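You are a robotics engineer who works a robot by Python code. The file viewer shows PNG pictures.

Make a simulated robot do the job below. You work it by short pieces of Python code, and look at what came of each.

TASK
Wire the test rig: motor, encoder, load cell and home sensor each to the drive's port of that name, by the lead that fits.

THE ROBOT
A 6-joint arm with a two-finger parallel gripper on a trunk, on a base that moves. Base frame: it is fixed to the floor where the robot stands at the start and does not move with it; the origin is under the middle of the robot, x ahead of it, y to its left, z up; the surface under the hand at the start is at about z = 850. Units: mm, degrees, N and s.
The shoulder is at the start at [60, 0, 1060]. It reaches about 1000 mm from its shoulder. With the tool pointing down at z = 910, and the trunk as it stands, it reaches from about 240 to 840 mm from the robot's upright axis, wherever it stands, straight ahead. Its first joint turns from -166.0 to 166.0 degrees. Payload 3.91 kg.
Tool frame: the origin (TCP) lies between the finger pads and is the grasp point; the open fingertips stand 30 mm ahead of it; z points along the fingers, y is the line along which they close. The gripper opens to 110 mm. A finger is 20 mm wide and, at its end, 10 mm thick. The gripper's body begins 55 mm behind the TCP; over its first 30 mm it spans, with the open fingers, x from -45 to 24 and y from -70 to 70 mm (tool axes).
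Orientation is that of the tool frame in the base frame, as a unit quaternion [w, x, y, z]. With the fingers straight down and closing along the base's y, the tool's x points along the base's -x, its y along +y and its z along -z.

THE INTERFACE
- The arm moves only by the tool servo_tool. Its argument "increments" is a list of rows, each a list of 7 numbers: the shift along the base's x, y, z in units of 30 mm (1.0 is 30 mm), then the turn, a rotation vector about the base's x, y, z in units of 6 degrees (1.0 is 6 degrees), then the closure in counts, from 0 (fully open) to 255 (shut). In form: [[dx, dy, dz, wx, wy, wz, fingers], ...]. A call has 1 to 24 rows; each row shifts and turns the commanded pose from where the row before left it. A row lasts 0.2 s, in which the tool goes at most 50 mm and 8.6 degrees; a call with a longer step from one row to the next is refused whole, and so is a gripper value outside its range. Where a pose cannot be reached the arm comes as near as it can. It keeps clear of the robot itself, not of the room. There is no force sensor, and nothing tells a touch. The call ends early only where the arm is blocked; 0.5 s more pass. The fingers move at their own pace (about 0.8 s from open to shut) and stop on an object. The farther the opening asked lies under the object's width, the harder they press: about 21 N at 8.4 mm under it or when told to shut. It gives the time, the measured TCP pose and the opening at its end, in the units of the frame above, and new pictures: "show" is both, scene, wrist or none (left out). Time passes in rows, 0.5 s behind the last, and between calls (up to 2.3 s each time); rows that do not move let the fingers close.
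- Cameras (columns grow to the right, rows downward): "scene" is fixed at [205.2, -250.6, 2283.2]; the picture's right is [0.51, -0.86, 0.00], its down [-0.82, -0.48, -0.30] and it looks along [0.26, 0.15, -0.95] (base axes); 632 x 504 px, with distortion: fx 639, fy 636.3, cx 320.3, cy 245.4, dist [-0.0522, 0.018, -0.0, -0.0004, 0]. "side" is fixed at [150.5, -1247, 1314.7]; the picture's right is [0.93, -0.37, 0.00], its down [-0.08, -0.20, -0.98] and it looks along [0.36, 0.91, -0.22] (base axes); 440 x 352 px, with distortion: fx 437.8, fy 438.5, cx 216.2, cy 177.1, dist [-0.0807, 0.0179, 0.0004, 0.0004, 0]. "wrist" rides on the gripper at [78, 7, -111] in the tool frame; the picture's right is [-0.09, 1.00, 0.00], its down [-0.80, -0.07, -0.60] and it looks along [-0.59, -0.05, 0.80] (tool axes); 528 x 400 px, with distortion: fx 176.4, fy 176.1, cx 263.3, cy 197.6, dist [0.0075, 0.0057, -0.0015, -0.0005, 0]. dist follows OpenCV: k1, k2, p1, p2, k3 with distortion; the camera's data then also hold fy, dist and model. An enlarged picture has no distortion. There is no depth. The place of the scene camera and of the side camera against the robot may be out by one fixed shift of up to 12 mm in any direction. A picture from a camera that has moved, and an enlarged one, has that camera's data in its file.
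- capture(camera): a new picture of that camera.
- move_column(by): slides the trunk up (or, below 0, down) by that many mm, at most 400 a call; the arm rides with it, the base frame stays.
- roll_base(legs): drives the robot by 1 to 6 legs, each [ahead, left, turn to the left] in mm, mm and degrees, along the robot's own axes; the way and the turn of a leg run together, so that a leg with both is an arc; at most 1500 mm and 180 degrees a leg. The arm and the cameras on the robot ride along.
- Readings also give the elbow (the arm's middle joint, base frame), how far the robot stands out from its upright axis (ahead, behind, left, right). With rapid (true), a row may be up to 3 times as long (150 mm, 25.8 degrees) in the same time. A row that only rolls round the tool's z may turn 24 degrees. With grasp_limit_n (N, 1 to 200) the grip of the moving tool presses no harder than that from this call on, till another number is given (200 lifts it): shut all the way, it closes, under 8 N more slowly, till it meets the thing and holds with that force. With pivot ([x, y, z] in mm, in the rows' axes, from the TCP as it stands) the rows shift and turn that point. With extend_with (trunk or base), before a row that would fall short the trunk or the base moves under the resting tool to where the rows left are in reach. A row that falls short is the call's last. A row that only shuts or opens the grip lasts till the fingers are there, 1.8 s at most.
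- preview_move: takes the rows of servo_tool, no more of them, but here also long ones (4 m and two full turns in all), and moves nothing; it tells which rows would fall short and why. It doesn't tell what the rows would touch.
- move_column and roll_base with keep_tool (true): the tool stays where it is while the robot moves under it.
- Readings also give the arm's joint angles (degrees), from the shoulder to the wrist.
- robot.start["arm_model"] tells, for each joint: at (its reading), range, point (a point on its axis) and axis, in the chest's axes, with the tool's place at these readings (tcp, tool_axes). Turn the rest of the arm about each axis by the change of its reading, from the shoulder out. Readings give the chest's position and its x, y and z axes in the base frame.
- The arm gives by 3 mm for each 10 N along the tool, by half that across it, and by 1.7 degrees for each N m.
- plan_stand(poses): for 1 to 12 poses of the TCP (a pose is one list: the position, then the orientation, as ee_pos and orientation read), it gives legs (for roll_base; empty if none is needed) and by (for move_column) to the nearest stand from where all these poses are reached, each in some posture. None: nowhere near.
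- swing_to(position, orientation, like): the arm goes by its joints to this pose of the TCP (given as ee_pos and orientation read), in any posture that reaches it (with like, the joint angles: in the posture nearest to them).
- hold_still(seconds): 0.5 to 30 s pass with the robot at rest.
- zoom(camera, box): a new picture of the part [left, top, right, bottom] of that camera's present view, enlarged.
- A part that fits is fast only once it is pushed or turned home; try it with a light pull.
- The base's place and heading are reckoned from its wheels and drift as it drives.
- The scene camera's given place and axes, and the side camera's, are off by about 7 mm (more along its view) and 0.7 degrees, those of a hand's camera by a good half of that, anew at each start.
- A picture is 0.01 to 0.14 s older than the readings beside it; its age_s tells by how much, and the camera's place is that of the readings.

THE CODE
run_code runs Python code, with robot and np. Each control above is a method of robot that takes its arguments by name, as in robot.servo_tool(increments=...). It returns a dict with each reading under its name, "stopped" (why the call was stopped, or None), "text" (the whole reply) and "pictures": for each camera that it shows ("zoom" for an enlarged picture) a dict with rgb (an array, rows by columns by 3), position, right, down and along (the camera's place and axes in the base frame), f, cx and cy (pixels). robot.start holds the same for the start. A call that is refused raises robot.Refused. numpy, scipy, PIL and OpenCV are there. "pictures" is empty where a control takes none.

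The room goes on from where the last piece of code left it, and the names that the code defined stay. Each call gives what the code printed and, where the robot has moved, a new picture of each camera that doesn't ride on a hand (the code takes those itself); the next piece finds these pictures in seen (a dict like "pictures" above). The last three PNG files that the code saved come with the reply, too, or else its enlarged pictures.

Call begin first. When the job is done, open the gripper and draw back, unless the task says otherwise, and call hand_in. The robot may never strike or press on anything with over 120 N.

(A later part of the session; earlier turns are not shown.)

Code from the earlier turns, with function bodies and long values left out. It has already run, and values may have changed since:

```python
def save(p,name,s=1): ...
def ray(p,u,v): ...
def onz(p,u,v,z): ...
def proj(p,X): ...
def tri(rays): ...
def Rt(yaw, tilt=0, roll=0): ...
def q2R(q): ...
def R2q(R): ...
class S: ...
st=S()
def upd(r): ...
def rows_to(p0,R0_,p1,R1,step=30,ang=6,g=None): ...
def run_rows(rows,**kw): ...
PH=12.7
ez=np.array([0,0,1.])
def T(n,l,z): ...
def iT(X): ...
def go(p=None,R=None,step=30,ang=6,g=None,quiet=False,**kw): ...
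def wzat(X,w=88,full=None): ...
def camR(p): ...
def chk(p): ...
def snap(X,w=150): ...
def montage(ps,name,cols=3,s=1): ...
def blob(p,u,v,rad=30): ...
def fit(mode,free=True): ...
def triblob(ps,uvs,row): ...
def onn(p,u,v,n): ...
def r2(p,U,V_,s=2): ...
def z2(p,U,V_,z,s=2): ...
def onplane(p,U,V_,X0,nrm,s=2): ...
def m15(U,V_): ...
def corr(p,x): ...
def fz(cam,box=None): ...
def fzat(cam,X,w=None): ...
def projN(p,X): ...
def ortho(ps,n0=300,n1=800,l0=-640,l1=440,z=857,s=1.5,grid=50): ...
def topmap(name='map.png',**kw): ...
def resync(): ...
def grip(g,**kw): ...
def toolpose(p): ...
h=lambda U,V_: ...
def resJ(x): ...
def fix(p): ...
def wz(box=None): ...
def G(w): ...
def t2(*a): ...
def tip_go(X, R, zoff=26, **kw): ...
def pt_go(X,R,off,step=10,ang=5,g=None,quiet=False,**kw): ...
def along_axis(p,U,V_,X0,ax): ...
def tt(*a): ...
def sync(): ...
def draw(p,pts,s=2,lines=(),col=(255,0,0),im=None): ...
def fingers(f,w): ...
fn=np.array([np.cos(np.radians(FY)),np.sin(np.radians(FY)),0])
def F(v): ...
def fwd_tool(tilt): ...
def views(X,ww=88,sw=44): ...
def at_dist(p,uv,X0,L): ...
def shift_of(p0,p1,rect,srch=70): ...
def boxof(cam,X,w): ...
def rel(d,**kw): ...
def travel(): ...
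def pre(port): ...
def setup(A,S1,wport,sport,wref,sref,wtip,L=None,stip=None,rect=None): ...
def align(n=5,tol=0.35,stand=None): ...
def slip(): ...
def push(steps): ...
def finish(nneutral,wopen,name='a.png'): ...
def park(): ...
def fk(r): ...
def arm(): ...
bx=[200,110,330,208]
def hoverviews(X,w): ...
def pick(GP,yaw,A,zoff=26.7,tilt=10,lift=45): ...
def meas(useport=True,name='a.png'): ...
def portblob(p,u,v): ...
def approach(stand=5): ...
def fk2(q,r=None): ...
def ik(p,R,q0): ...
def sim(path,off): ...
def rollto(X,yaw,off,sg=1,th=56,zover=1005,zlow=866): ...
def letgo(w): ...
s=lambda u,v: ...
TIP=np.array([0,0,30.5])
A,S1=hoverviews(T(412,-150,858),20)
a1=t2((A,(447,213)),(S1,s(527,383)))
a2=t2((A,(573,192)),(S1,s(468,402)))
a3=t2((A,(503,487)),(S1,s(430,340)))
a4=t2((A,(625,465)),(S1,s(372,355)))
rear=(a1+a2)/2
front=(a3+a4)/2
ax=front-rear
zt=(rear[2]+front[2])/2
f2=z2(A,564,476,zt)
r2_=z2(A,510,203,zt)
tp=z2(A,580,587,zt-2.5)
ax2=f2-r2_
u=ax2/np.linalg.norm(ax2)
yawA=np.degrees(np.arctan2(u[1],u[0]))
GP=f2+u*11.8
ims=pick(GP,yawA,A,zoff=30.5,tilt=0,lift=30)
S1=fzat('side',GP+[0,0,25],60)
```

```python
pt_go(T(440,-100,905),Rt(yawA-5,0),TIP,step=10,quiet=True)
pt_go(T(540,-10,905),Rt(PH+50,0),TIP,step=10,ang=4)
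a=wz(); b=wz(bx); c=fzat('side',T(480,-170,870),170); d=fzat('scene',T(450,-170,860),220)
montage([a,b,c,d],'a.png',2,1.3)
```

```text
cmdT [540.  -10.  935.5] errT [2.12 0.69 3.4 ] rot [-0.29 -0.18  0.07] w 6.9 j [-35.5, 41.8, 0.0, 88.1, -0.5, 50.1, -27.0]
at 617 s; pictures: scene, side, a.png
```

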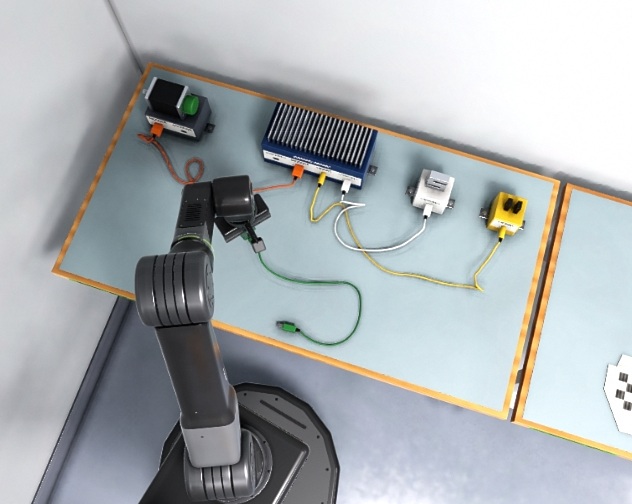

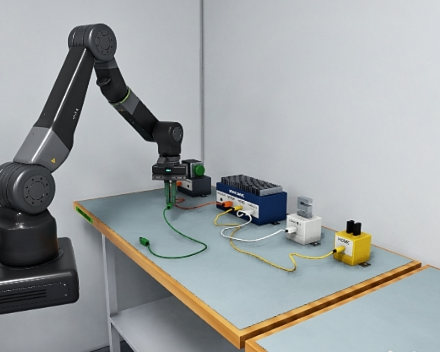

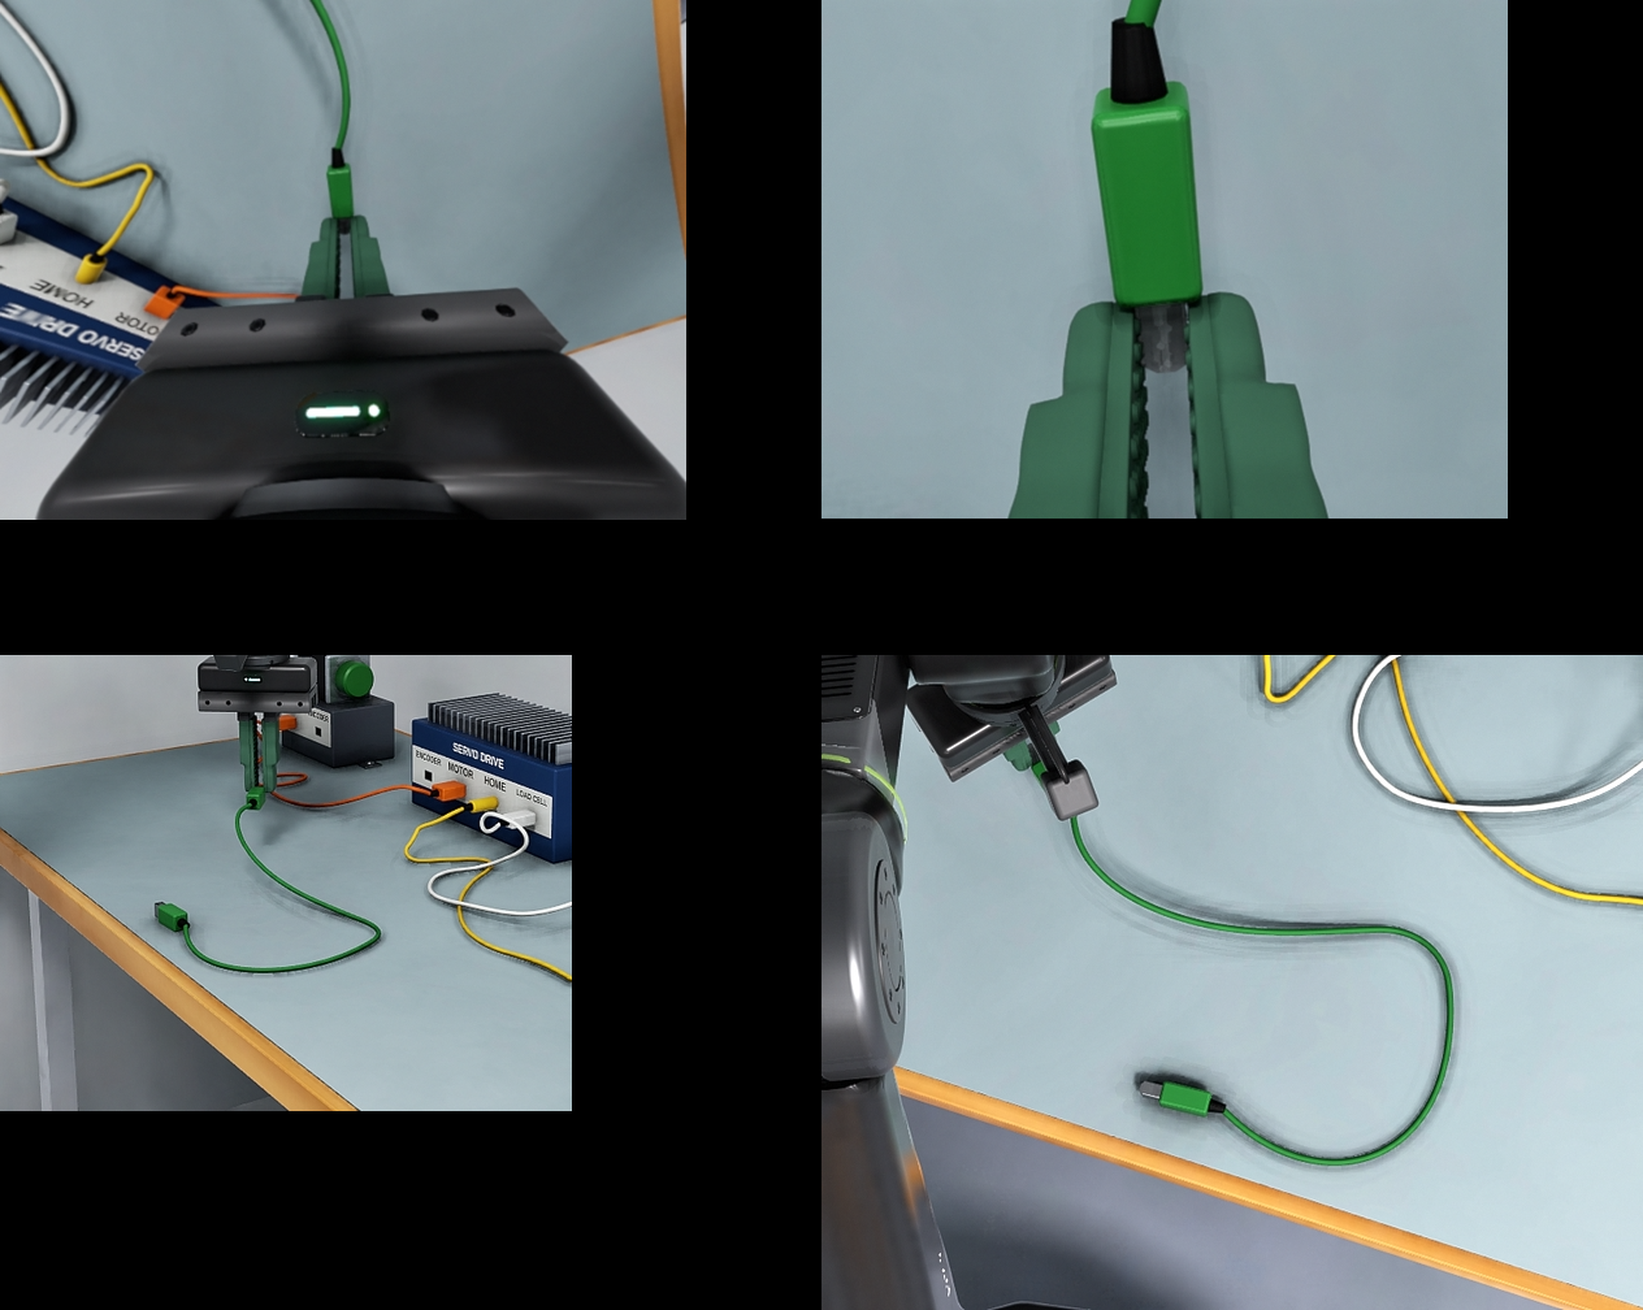

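```python
X=T(540,-10,0)
sim([(X+ez*950,Rt(PH+50,0,-56)),(X+ez*1005,Rt(PH+50,0,-100)),(X+ez*864,Rt(PH+50,0,-56))],TIP)
A=rollto(X,PH+50,TIP,sg=-1,zlow=865)
c=fzat('side',X+ez*865,60); d=fzat('side',T(480,-170,870),170)
montage([A,c,wz(),d],'a.png',2,1.3)
```

```text
q [-51.  43.   0. 113. -85.  55.  61.] maxstep 10.0 min|j6| 37.0 e 0.0 wrist [ 390.  116. 1082.] fore [ 340.   83. 1056.]
q [ -54.   60.    0.  112. -100.   99.   82.] maxstep 6.0 min|j6| 55.0 e 0.0 wrist [362. 139. 964.] fore [322.  89. 955.]
q [-50.  55.   0. 112. -94.  54.  75.] maxstep 6.0 min|j6| 54.0 e 0.0 wrist [390. 116. 996.] fore [343.  74. 982.]
cmdT [520.63   6.25 882.06] errT [ 1.24 -0.34  1.44] rot [-0.02 -0.19 -0.11] w 6.9 j [-49.8, 55.0, 0.0, 112.0, -94.0, 54.2, 74.5]
centre [540.87  -8.99 865.63]
at 630 s; pictures: scene, side, a.png
```

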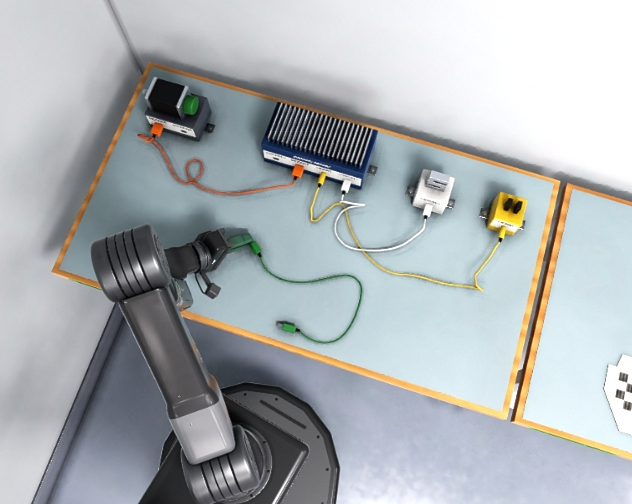

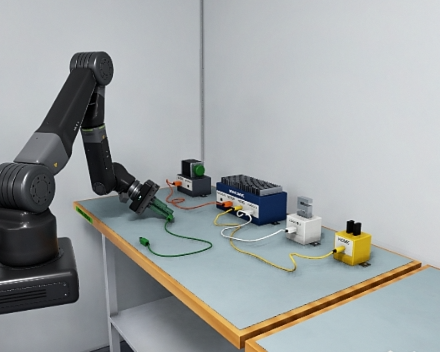

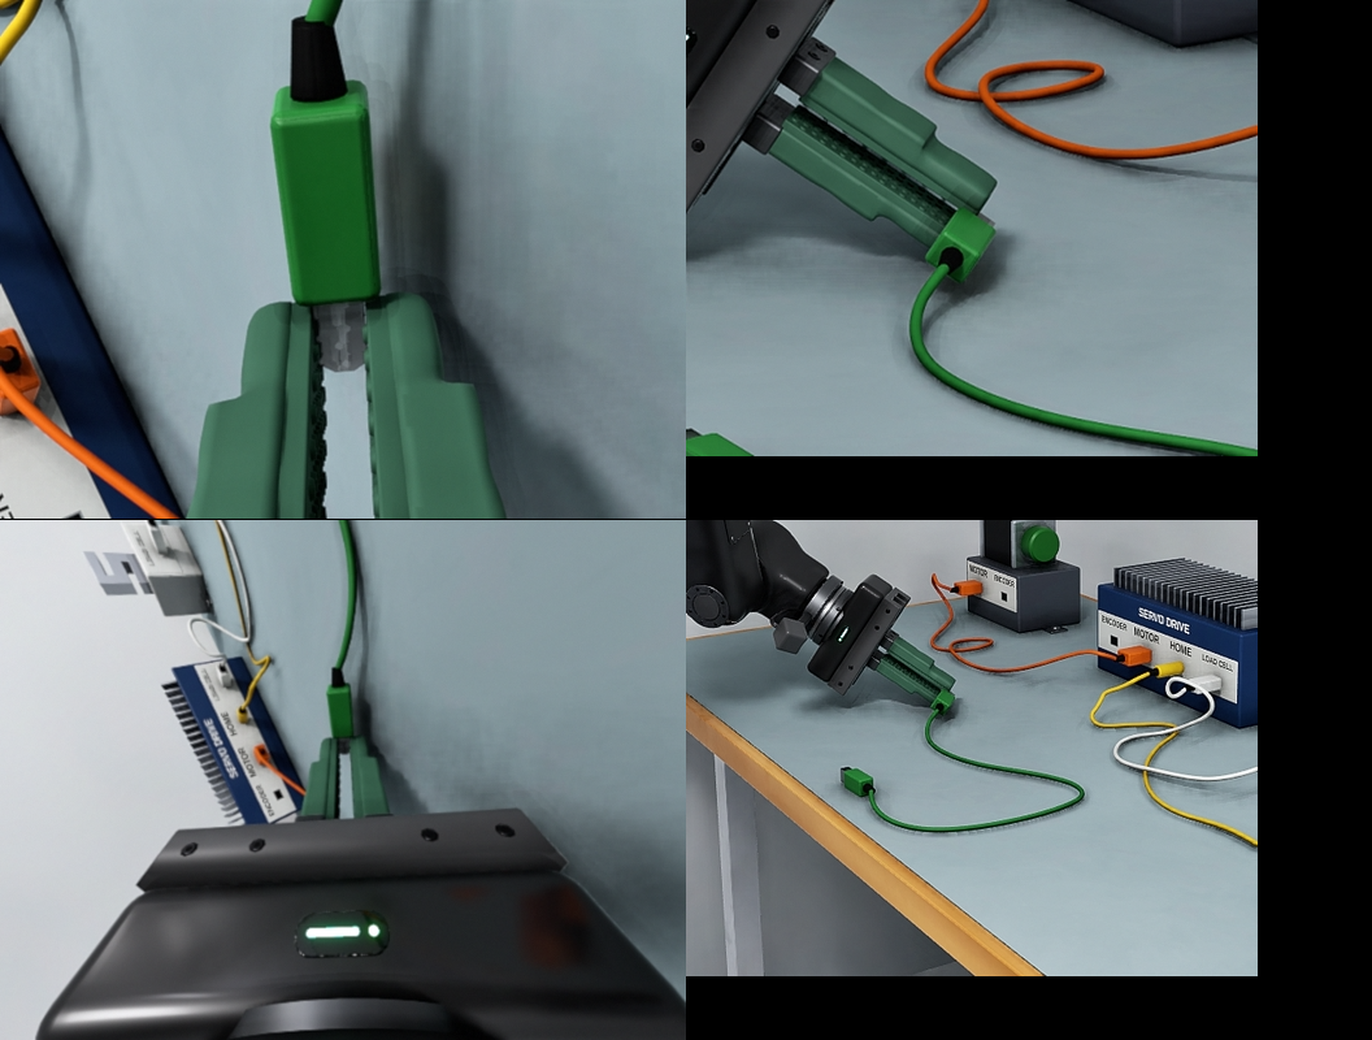

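```python
go(st.cp+[0,0,-4.5],step=1.5)
A=wz(bx); print(iT(A['P']+A['Rt']@TIP))
c0=fzat('side',X+ez*865,60)
ims=letgo(12.5)
c=fzat('side',X+ez*865,60)
montage([A,c0]+ims[1:]+[c],'a.png',2,1.3)
```

```text
cmdT [520.63   6.25 877.56] errT [ 0.27 -0.53  0.84] rot [-0.02 -0.19 -0.11] w 6.9 j [-49.7, 55.7, 0.0, 111.9, -94.5, 54.3, 75.2]
[542.75  -9.81 860.93]
12.5
at 636 s; pictures: scene, side, a.png
```

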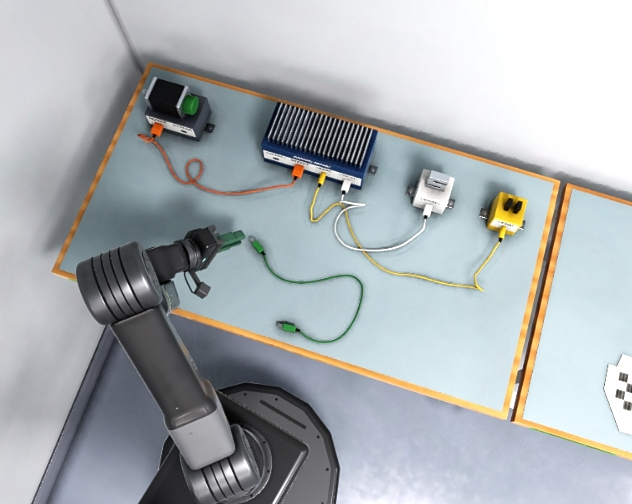

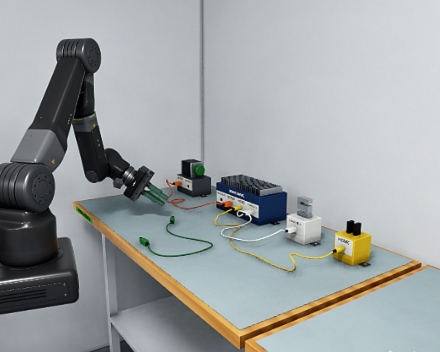

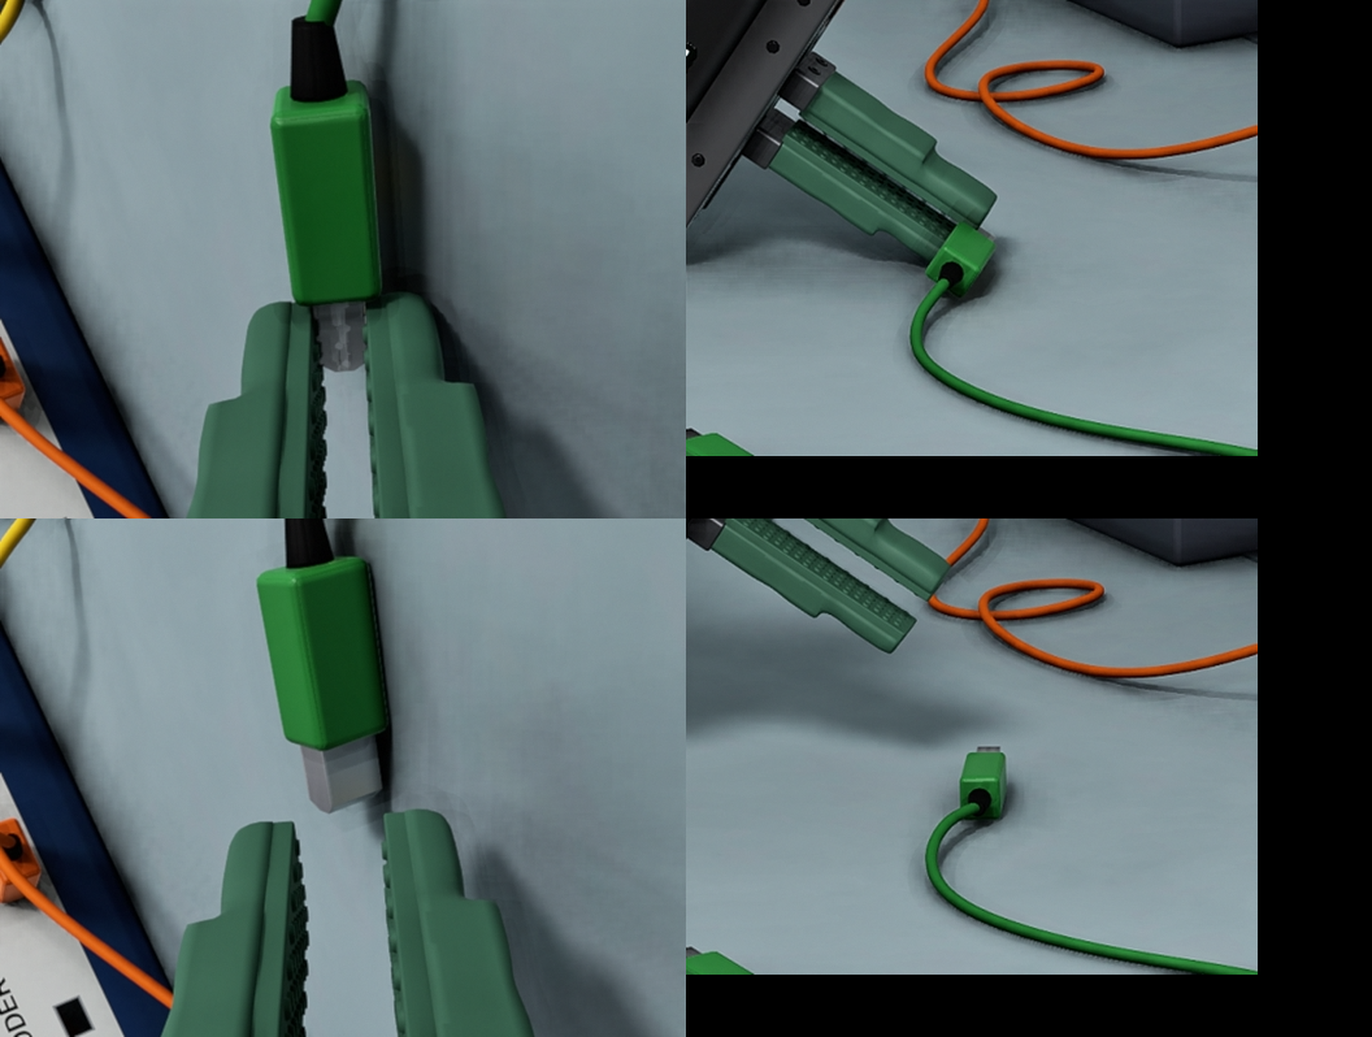

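```python
pt_go(T(540,-10,940),Rt(PH+50,0,-56),TIP,step=15,quiet=True,g=G(20))
pt_go(T(540,-10,940),Rt(PH+50,0),TIP,step=15,ang=5,quiet=True)
pt_go(T(542,-16,885),Rt(PH+50,0),TIP,step=15); sync()
A,S1=hoverviews(T(535,-25,858),20)
```

```text
cmdT [542.  -16.  915.5] errT [1.11 0.62 0.3 ] rot [ 0.22 -0.14 -0.18] w 20.0 j [-34.7, 44.0, 0.0, 88.6, 0.1, 47.2, -28.0]
[array([509.93, 209.79]), array([398.68, 206.28]), array([490.46, 239.54]), array([377.81, 235.94])]
at 641 s; pictures: scene, side, a.png, b.png
```

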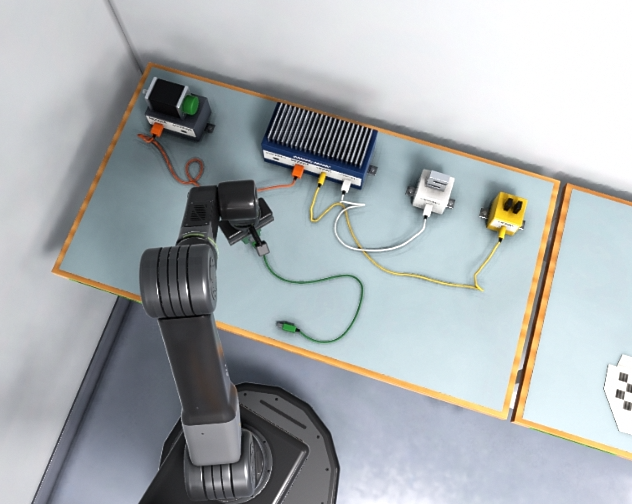

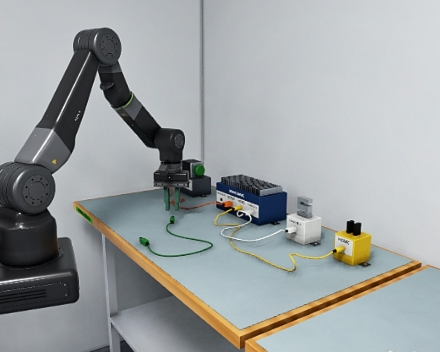

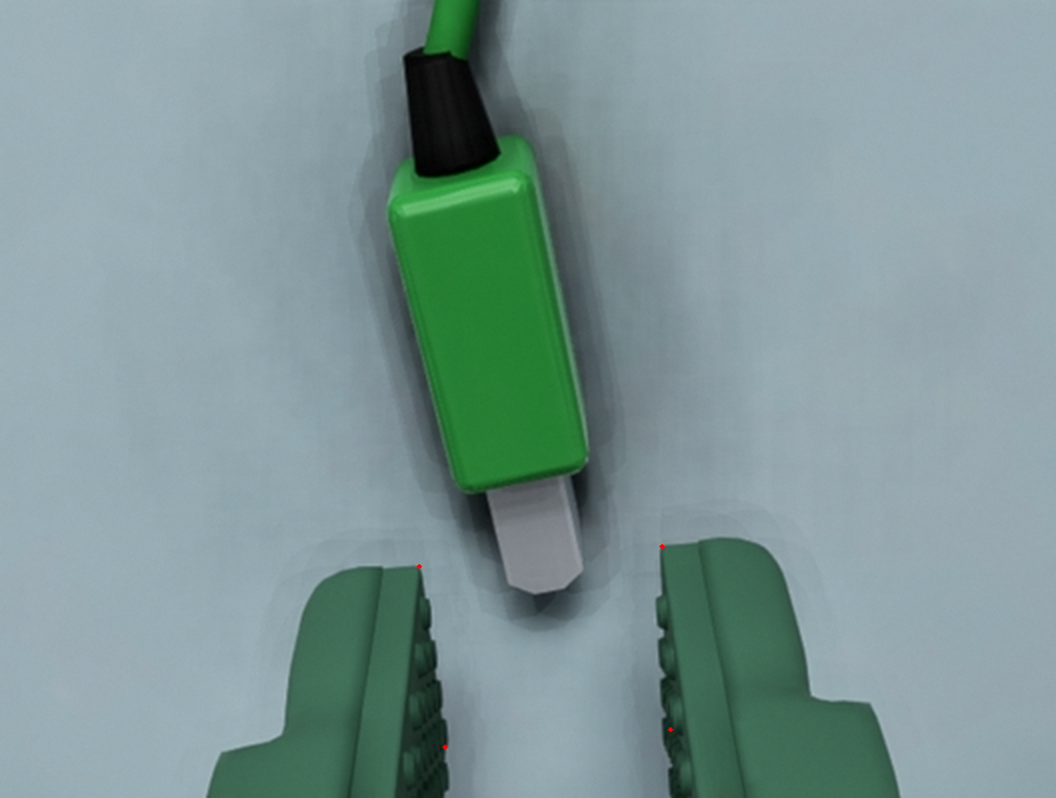

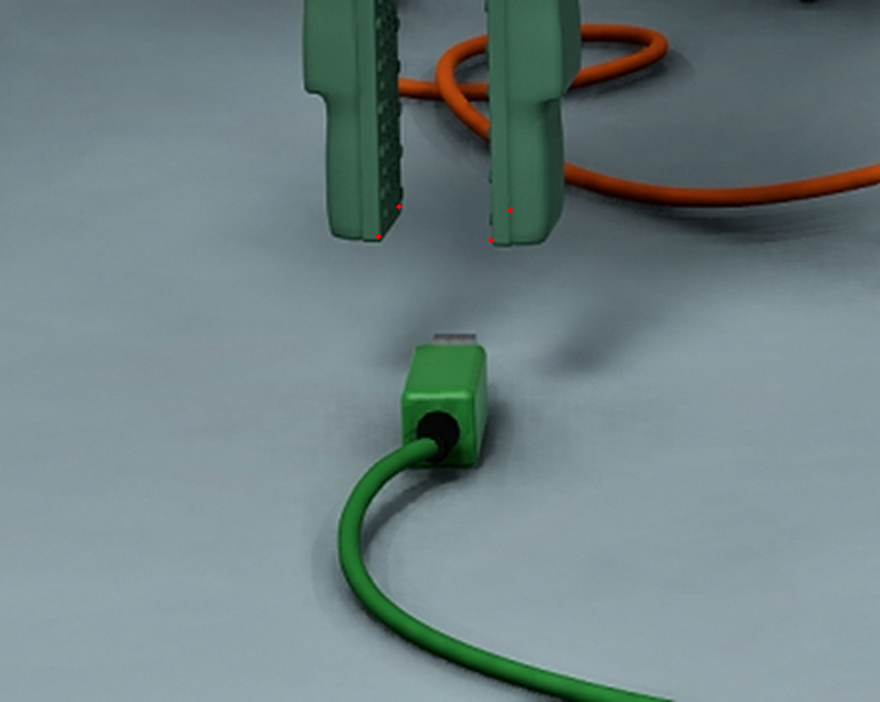

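```python
sh=np.array([-1,-3])
fr=t2((A,(524,481)),(S1,s(450,346))); rr=t2((A,(460,200)),(S1,s(440,396)))
zt=(fr[2]+rr[2])/2
f2=z2(A,524,481,zt); r2_=z2(A,460,200,zt); u=f2-r2_; u/=np.linalg.norm(u); yawA=np.degrees(np.arctan2(u[1],u[0])); print(yawA-PH,zt)
GP=f2+u*11.8; GP[2]=zt-8.3
ims=pick(GP,yawA,A,zoff=30.5,tilt=0,lift=30)
# carry: first to the left so that the lead trails from behind, then forward
pt_go(T(470,10,900),Rt(PH+45,0),TIP,step=10,ang=4,quiet=True)
pt_go(T(570,0,900),Rt(PH+5,0),TIP,step=10,ang=4)
X=T(570,0,0)
sim([(X+ez*950,Rt(PH+5,0,56)),(X+ez*1005,Rt(PH+5,0,100)),(X+ez*864,Rt(PH+5,0,56))],TIP)
montage([ims[1],wz(bx),wz(),fzat('side',T(480,-170,870),170)],'a.png',2,1.3)
```

```text
[539.42 -20.98 864.77] [0.16, 0.16]
[524.34 -44.3  863.85] [0.3, 0.3]
56.65299232029041 864.30527967185
cmdT [545.9  -10.91 886.51] errT [ 0.61 -0.72 -1.41] rot [-0.35 -0.1   0.19] w 20.0 j [-35.1, 47.7, 0.0, 88.2, -0.5, 44.1, -34.1]
w 7.1
cmdT [570.    0.  930.5] errT [ 1.84 -1.14 -0.3 ] rot [-0.13  0.1   0.02] w 7.1 j [-35.1, 45.5, 0.0, 82.2, -0.1, 52.4, 17.3]
q [-11.  50.   0.  76.  58.  76. -33.] maxstep 6.0 min|j6| 52.0 e 0.0 wrist [ 587. -194. 1082.] fore [ 620. -161. 1127.]
q [ -3.  63.   0.  71.  87. 107. -43.] maxstep 4.0 min|j6| 76.0 e 0.0 wrist [ 590. -231.  964.] fore [ 635. -235. 1011.]
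q [-10.  59.   0.  75.  60.  72. -41.] maxstep 5.0 min|j6| 72.0 e 0.0 wrist [ 587. -194.  996.] fore [ 627. -163. 1036.]
at 650 s; pictures: scene, side, a.png
```

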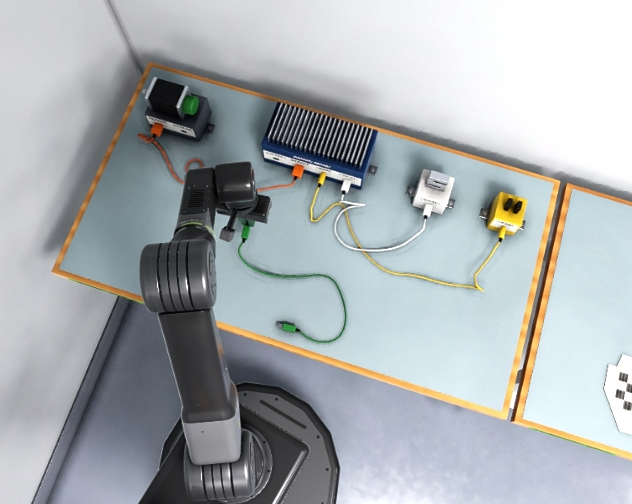

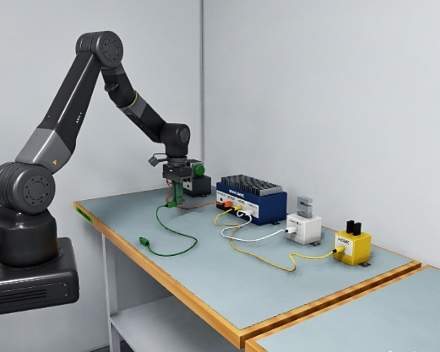

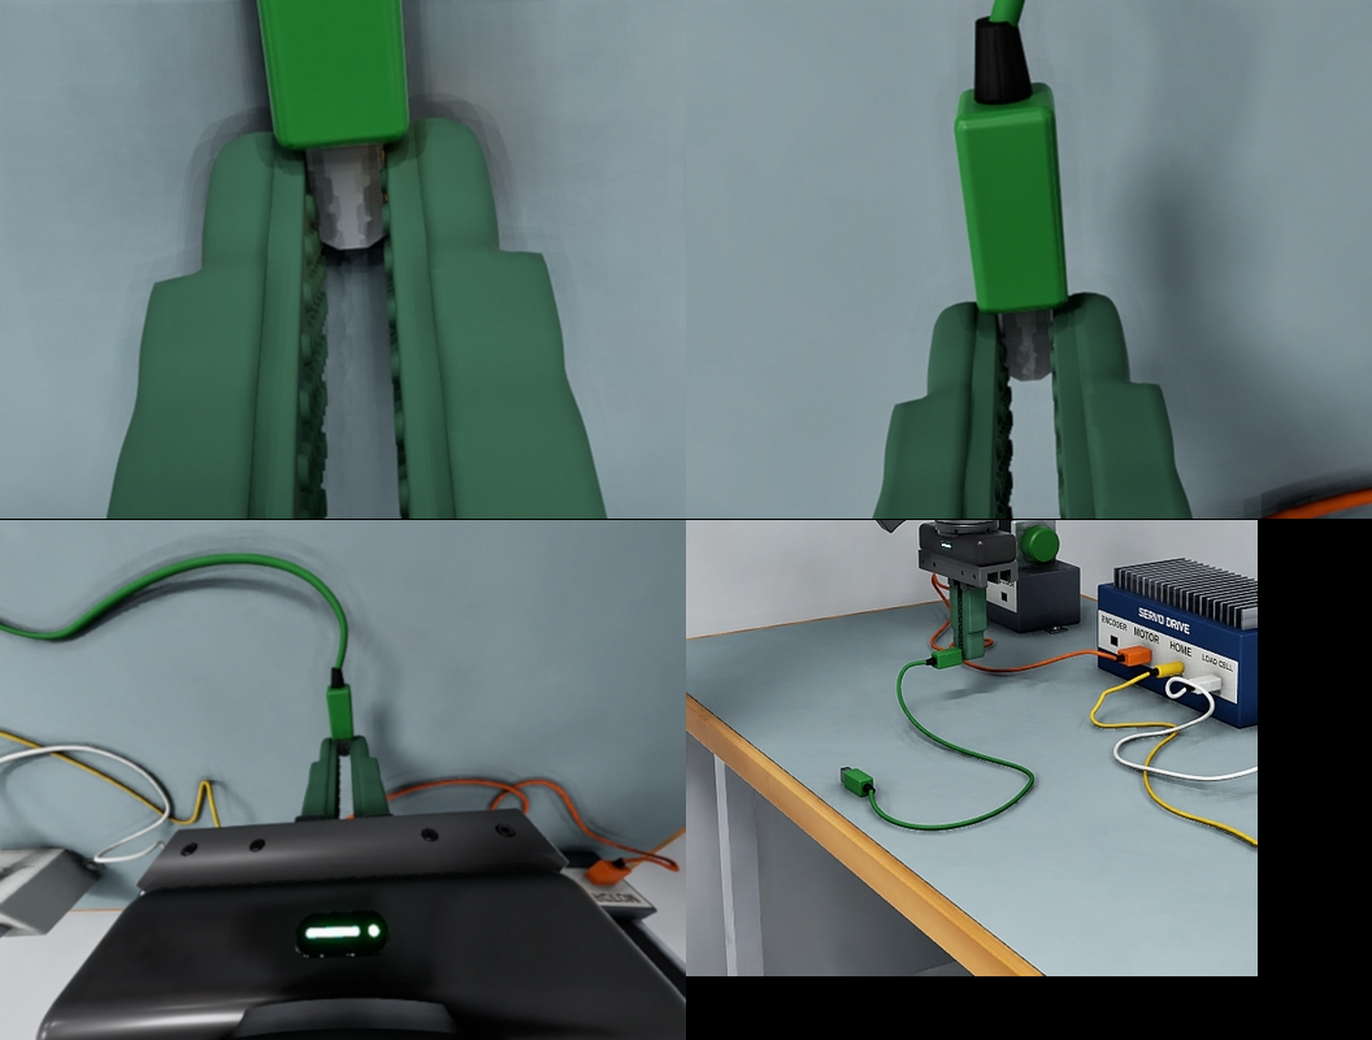

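```python
X=T(565,0,0)
A=rollto(X,PH+8,TIP,sg=1,zlow=865)
c=fzat('side',X+ez*865,70); d=fzat('scene',T(500,-70,870),170)
montage([A,c,wz(),d],'a.png',2,1.3)
```

```text
cmdT [568.52 -25.04 882.06] errT [-0.24  1.74  0.64] rot [ 0.03 -0.2  -0.2 ] w 7.1 j [-10.9, 59.0, 0.0, 74.4, 58.6, 73.4, -42.0]
centre [564.3    1.71 865.58]
at 664 s; pictures: scene, side, a.png
```

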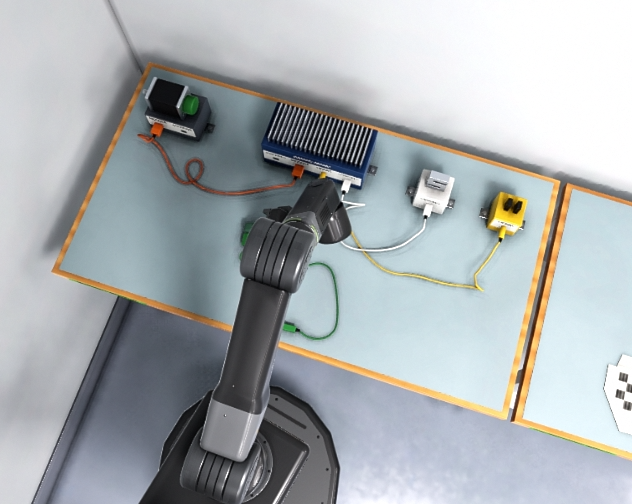

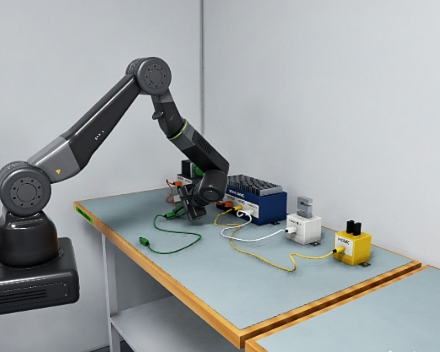

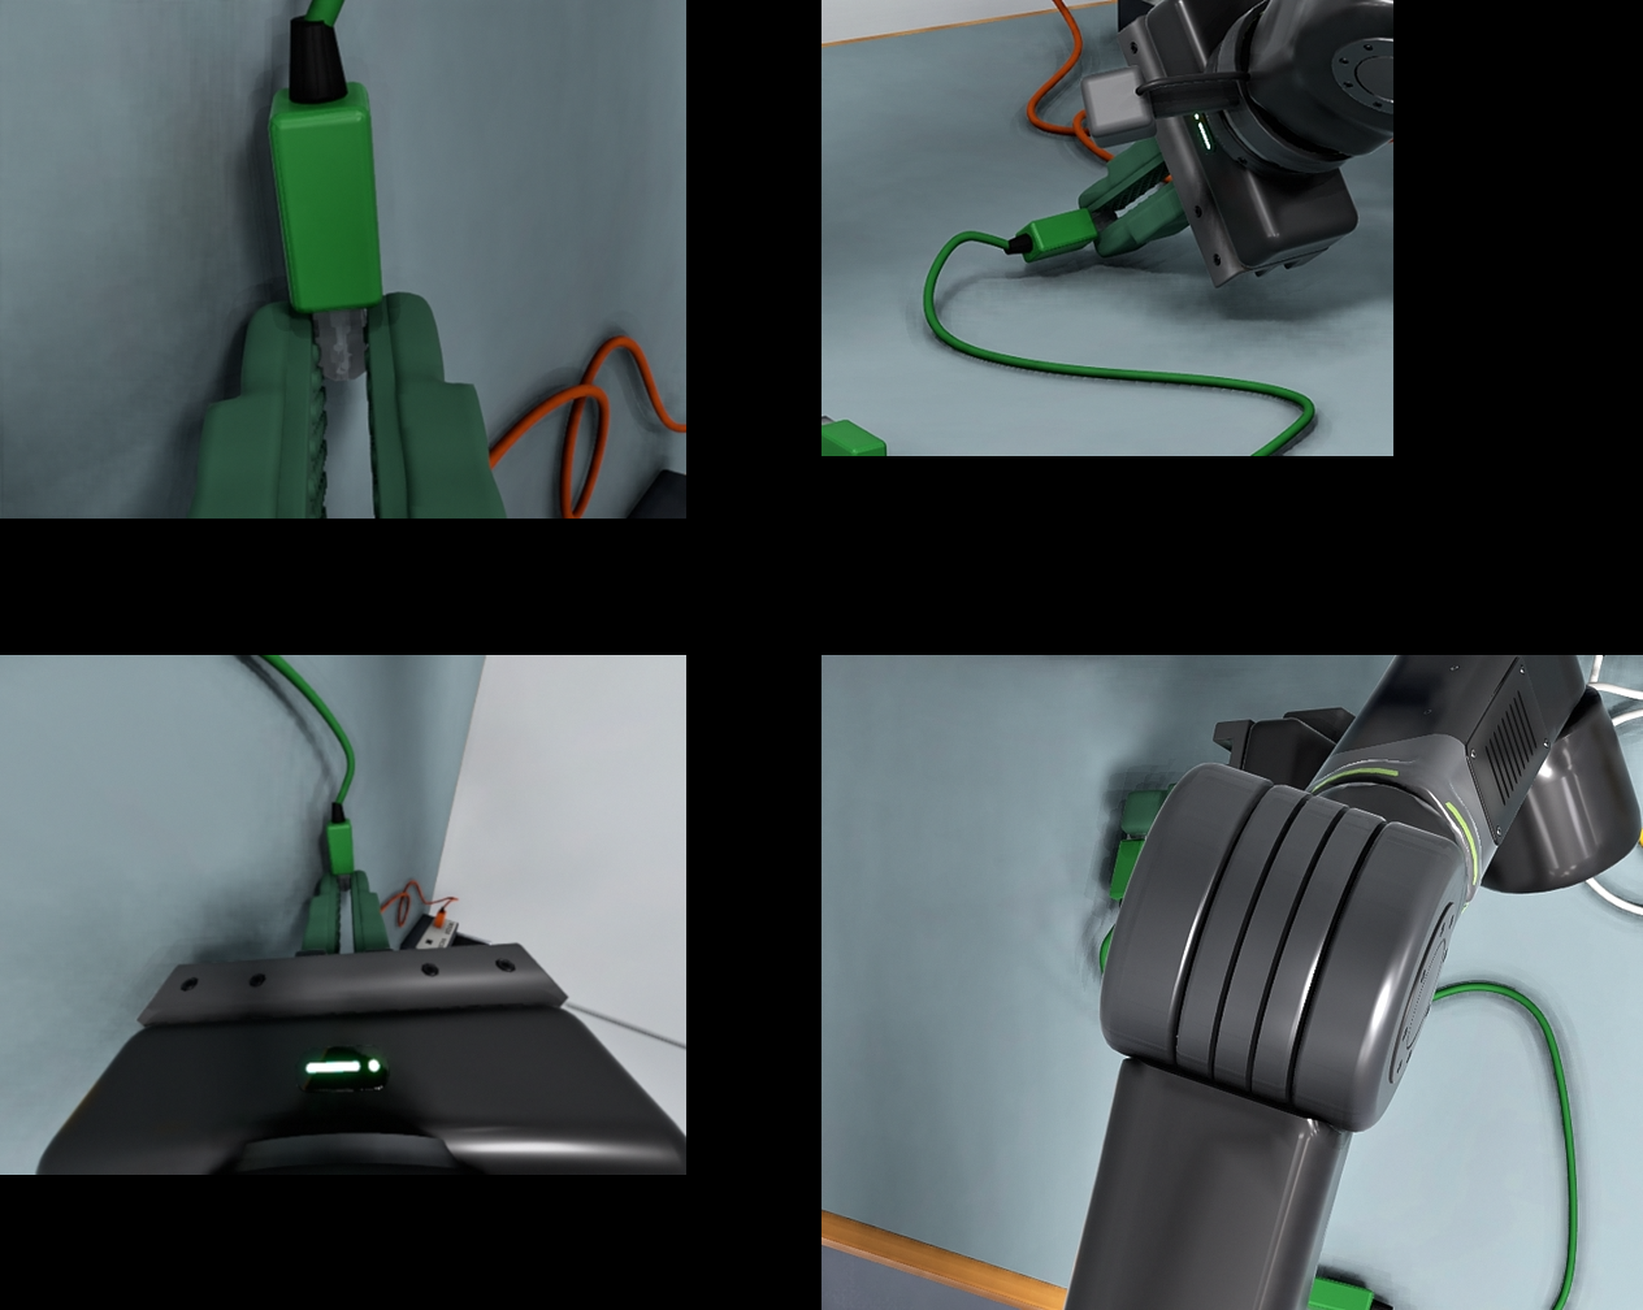

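```python
f=wz()
for uv in [(137,238),(401.5,221.5),(106,283),(437,264)]:
    o,dv=ray(f,*uv); ot=(o-f['P'])@f['Rt']; dt=dv@f['Rt']
    t=(24-ot[0])/dt[0]; t2_=(-55-ot[2])/dt[2]
    print(uv,'x=24:',ot+t*dt,'z',(o+t*dv)[2],' z=-55:',ot+t2_*dt,'z',(o+t2_*dv)[2])
```

```text
(137, 238) x=24: [ 24.   -53.93 -55.78] z 868.9526652818437  z=-55: [ 23.16 -54.83 -55.  ] z 867.765708569518
(401.5, 221.5) x=24: [ 24.    54.99 -56.07] z 959.4490573714329  z=-55: [ 22.85  56.05 -55.  ] z 959.7400193808303
(106, 283) x=24: [ 24.   -53.01 -75.21] z 880.5678928362654  z=-55: [-11.12 -90.5  -55.  ] z 838.3207175262651
(437, 264) x=24: [ 24.    54.06 -74.6 ] z 969.0318706149326  z=-55: [ -9.4   84.45 -55.  ] z 983.419947588421
at 664 s; pictures: none, as the robot has not moved
```

```python
sync()
pt_go(X+ez*865,Rt(PH+8,0,61),TIP,step=2,ang=2,quiet=True); sync()
pt_go(X+ez*861,Rt(PH+8,0,61),TIP,step=1.5,ang=2)
A=wz(bx); print(iT(A['P']+A['Rt']@TIP), 'corner z',(A['P']+A['Rt']@[24,-55,-55])[2],(A['P']+A['Rt']@[-45,-55,-55])[2])
c0=fzat('side',X+ez*865,70)
ims=letgo(12.5)
c=fzat('side',X+ez*865,70)
montage([A,c0]+ims+[c],'a.png',3,1.15)
```

```text
cmdT [568.71 -26.42 875.79] errT [-0.37  0.23  1.61] rot [0.24 0.16 0.23] w 7.1 j [-9.3, 61.8, 0.0, 72.8, 61.5, 77.7, -44.6]
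[564.62   0.8  862.36] corner z 855.14953612963 855.2932160112043
12.1
at 671 s; pictures: scene, side, a.png
```

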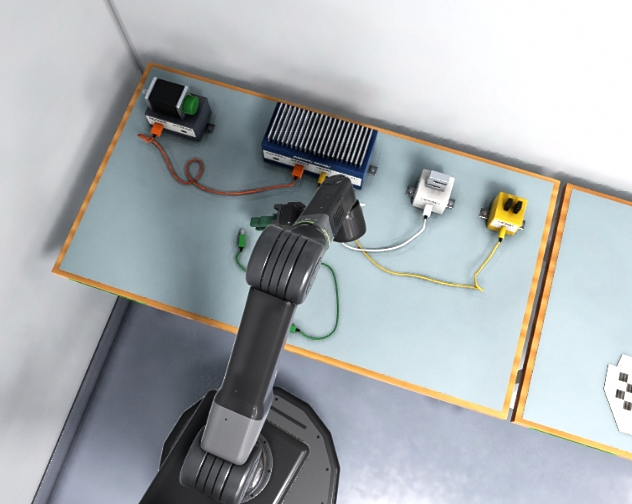

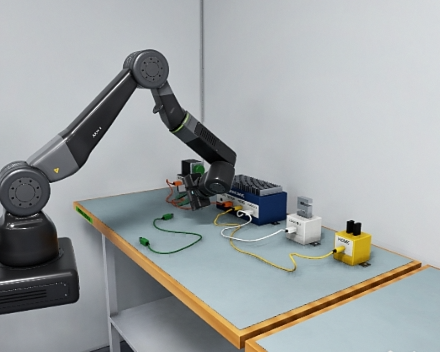

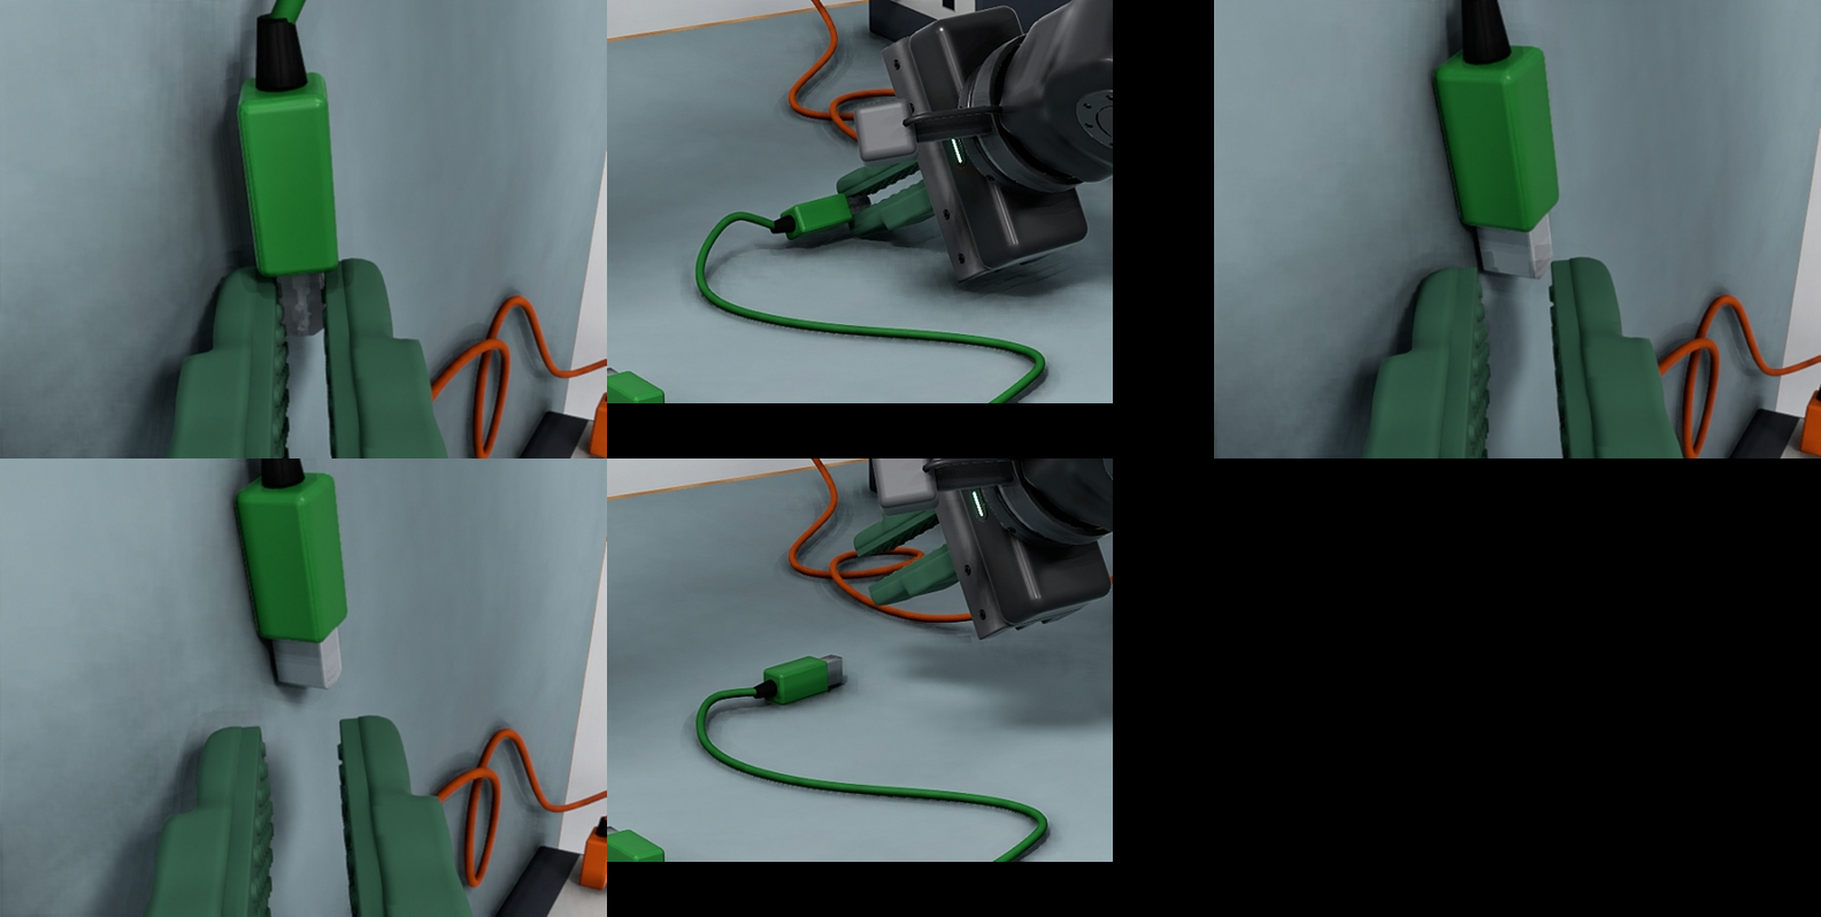

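```python
pt_go(T(560,0,940),Rt(PH+8,0,56),TIP,step=15,quiet=True,g=G(20))
pt_go(T(560,0,940),Rt(PH+8,0),TIP,step=15,ang=5,quiet=True)
pt_go(T(561,5,885),Rt(PH+8,0),TIP,step=15); sync()
A,S1=hoverviews(T(547,3,858),20)
```

```text
cmdT [561.    5.  915.5] errT [-0.8  -2.29  0.5 ] rot [-0.09 -0.13  0.17] w 20.1 j [-36.1, 45.8, 0.0, 84.7, -0.2, 49.3, 15.4]
[array([573.9, 247.2]), array([506.15, 223.71]), array([494.24, 266.89]), array([426.76, 242.99])]
at 676 s; pictures: scene, side, a.png, b.png
```

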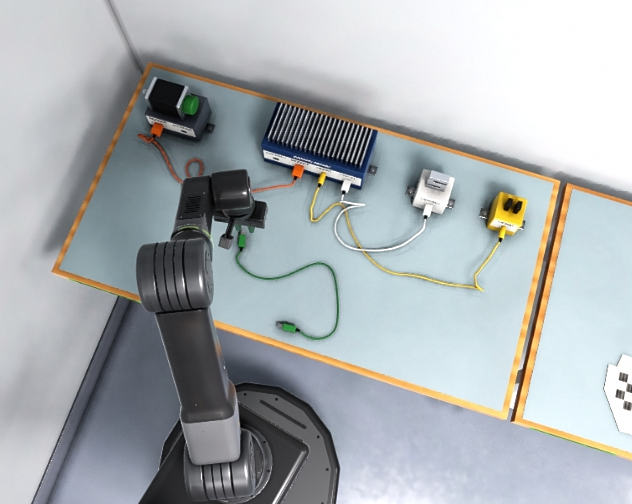

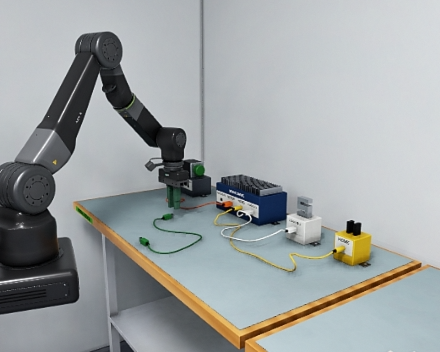

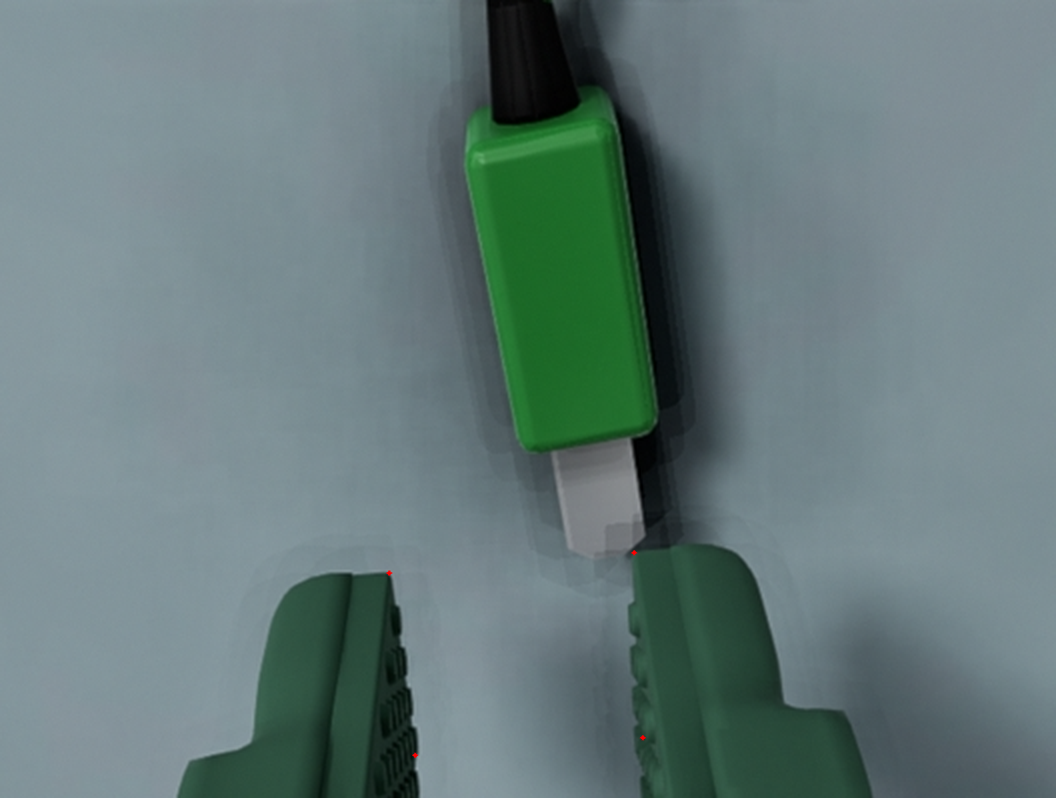

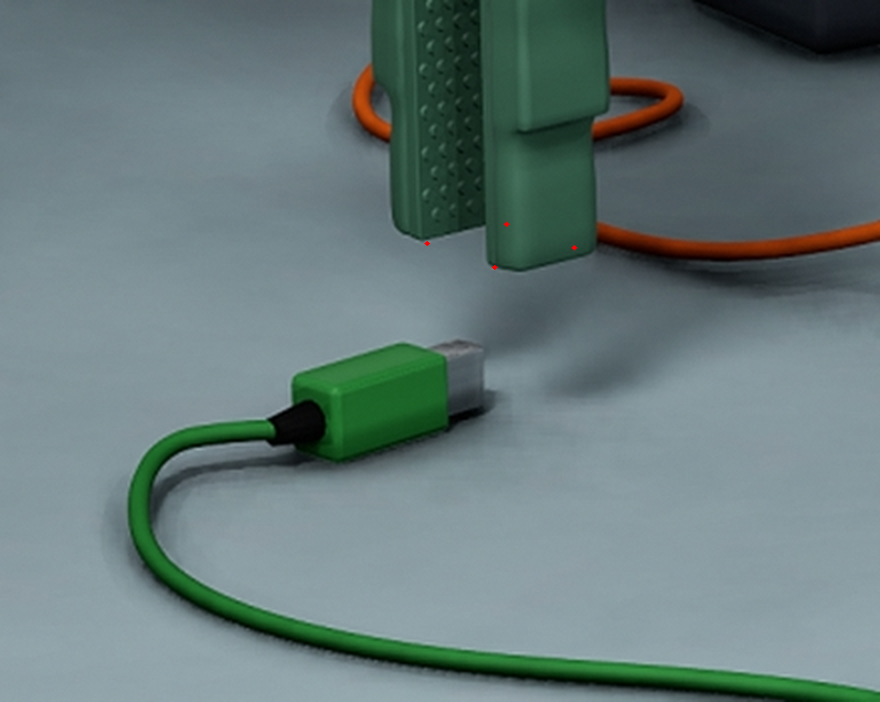

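```python
def tippick(A,S1,wf,sf,wr,sr,dz=8.3):
    fr=t2((A,wf),(S1,s(*sf))); rr=t2((A,wr),(S1,s(*sr)))
    zt=(fr[2]+rr[2])/2
    f2=z2(A,*wf,zt); r2_=z2(A,*wr,zt); u=f2-r2_; u/=np.linalg.norm(u); yaw=np.degrees(np.arctan2(u[1],u[0])); print('yaw',yaw-PH,'ztop',zt)
    assert 862<zt<868
    GP=f2+u*11.8; GP[2]=zt-dz
    return pick(GP,yaw,A,zoff=30.5,tilt=0,lift=30),GP,yaw
sh=np.array([6,4])
ims,GP,yawA=tippick(A,S1,(590,442),(424,347),(540,142),(316,385),dz=7.8)
X=T(555,8,0)
pt_go(X+ez*895,Rt(PH+8,0,61),TIP,step=10,ang=4,quiet=True); sync()
pt_go(X+ez*869,Rt(PH+8,0,61),TIP,step=6,quiet=True)
X=T(555,95,0)
pt_go(X+ez*869,Rt(PH+8,0,61),TIP,step=6); sync()
pt_go(X+ez*865,Rt(PH+8,0,61),TIP,step=2)
A=wz(bx); print(iT(A['P']+A['Rt']@TIP))
c=fzat('side',X+ez*865-fn*20,70); d=fzat('side',T(480,-70,870),170)
montage([A,c,wz(),d],'a.png',2,1.3)
```

```text
[548.45   9.34 864.24] [0.09, 0.09]
[521.22   2.65 863.1 ] [0.1, 0.1]
yaw 13.790403002946647 ztop 863.6669082203797
cmdT [560.24  12.17 886.37] errT [-0.12  1.11  0.13] rot [-0.22 -0.05 -0.25] w 20.1 j [-37.1, 49.2, 0.0, 84.5, -0.2, 46.2, 11.0]
w 6.9
cmdT [558.71  68.58 883.79] errT [-0.57  0.5  -1.69] rot [ 0.12 -0.07  0.11] w 6.8 j [-19.0, 60.1, 0.0, 75.2, 67.7, 71.0, -42.1]
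cmdT [558.71  68.58 879.79] errT [-0.64  0.21 -0.19] rot [ 0.12 -0.07  0.11] w 6.8 j [-18.9, 60.6, 0.0, 74.9, 67.7, 71.0, -42.3]
[556.42  95.51 864.61]
at 692 s; pictures: scene, side, a.png
```

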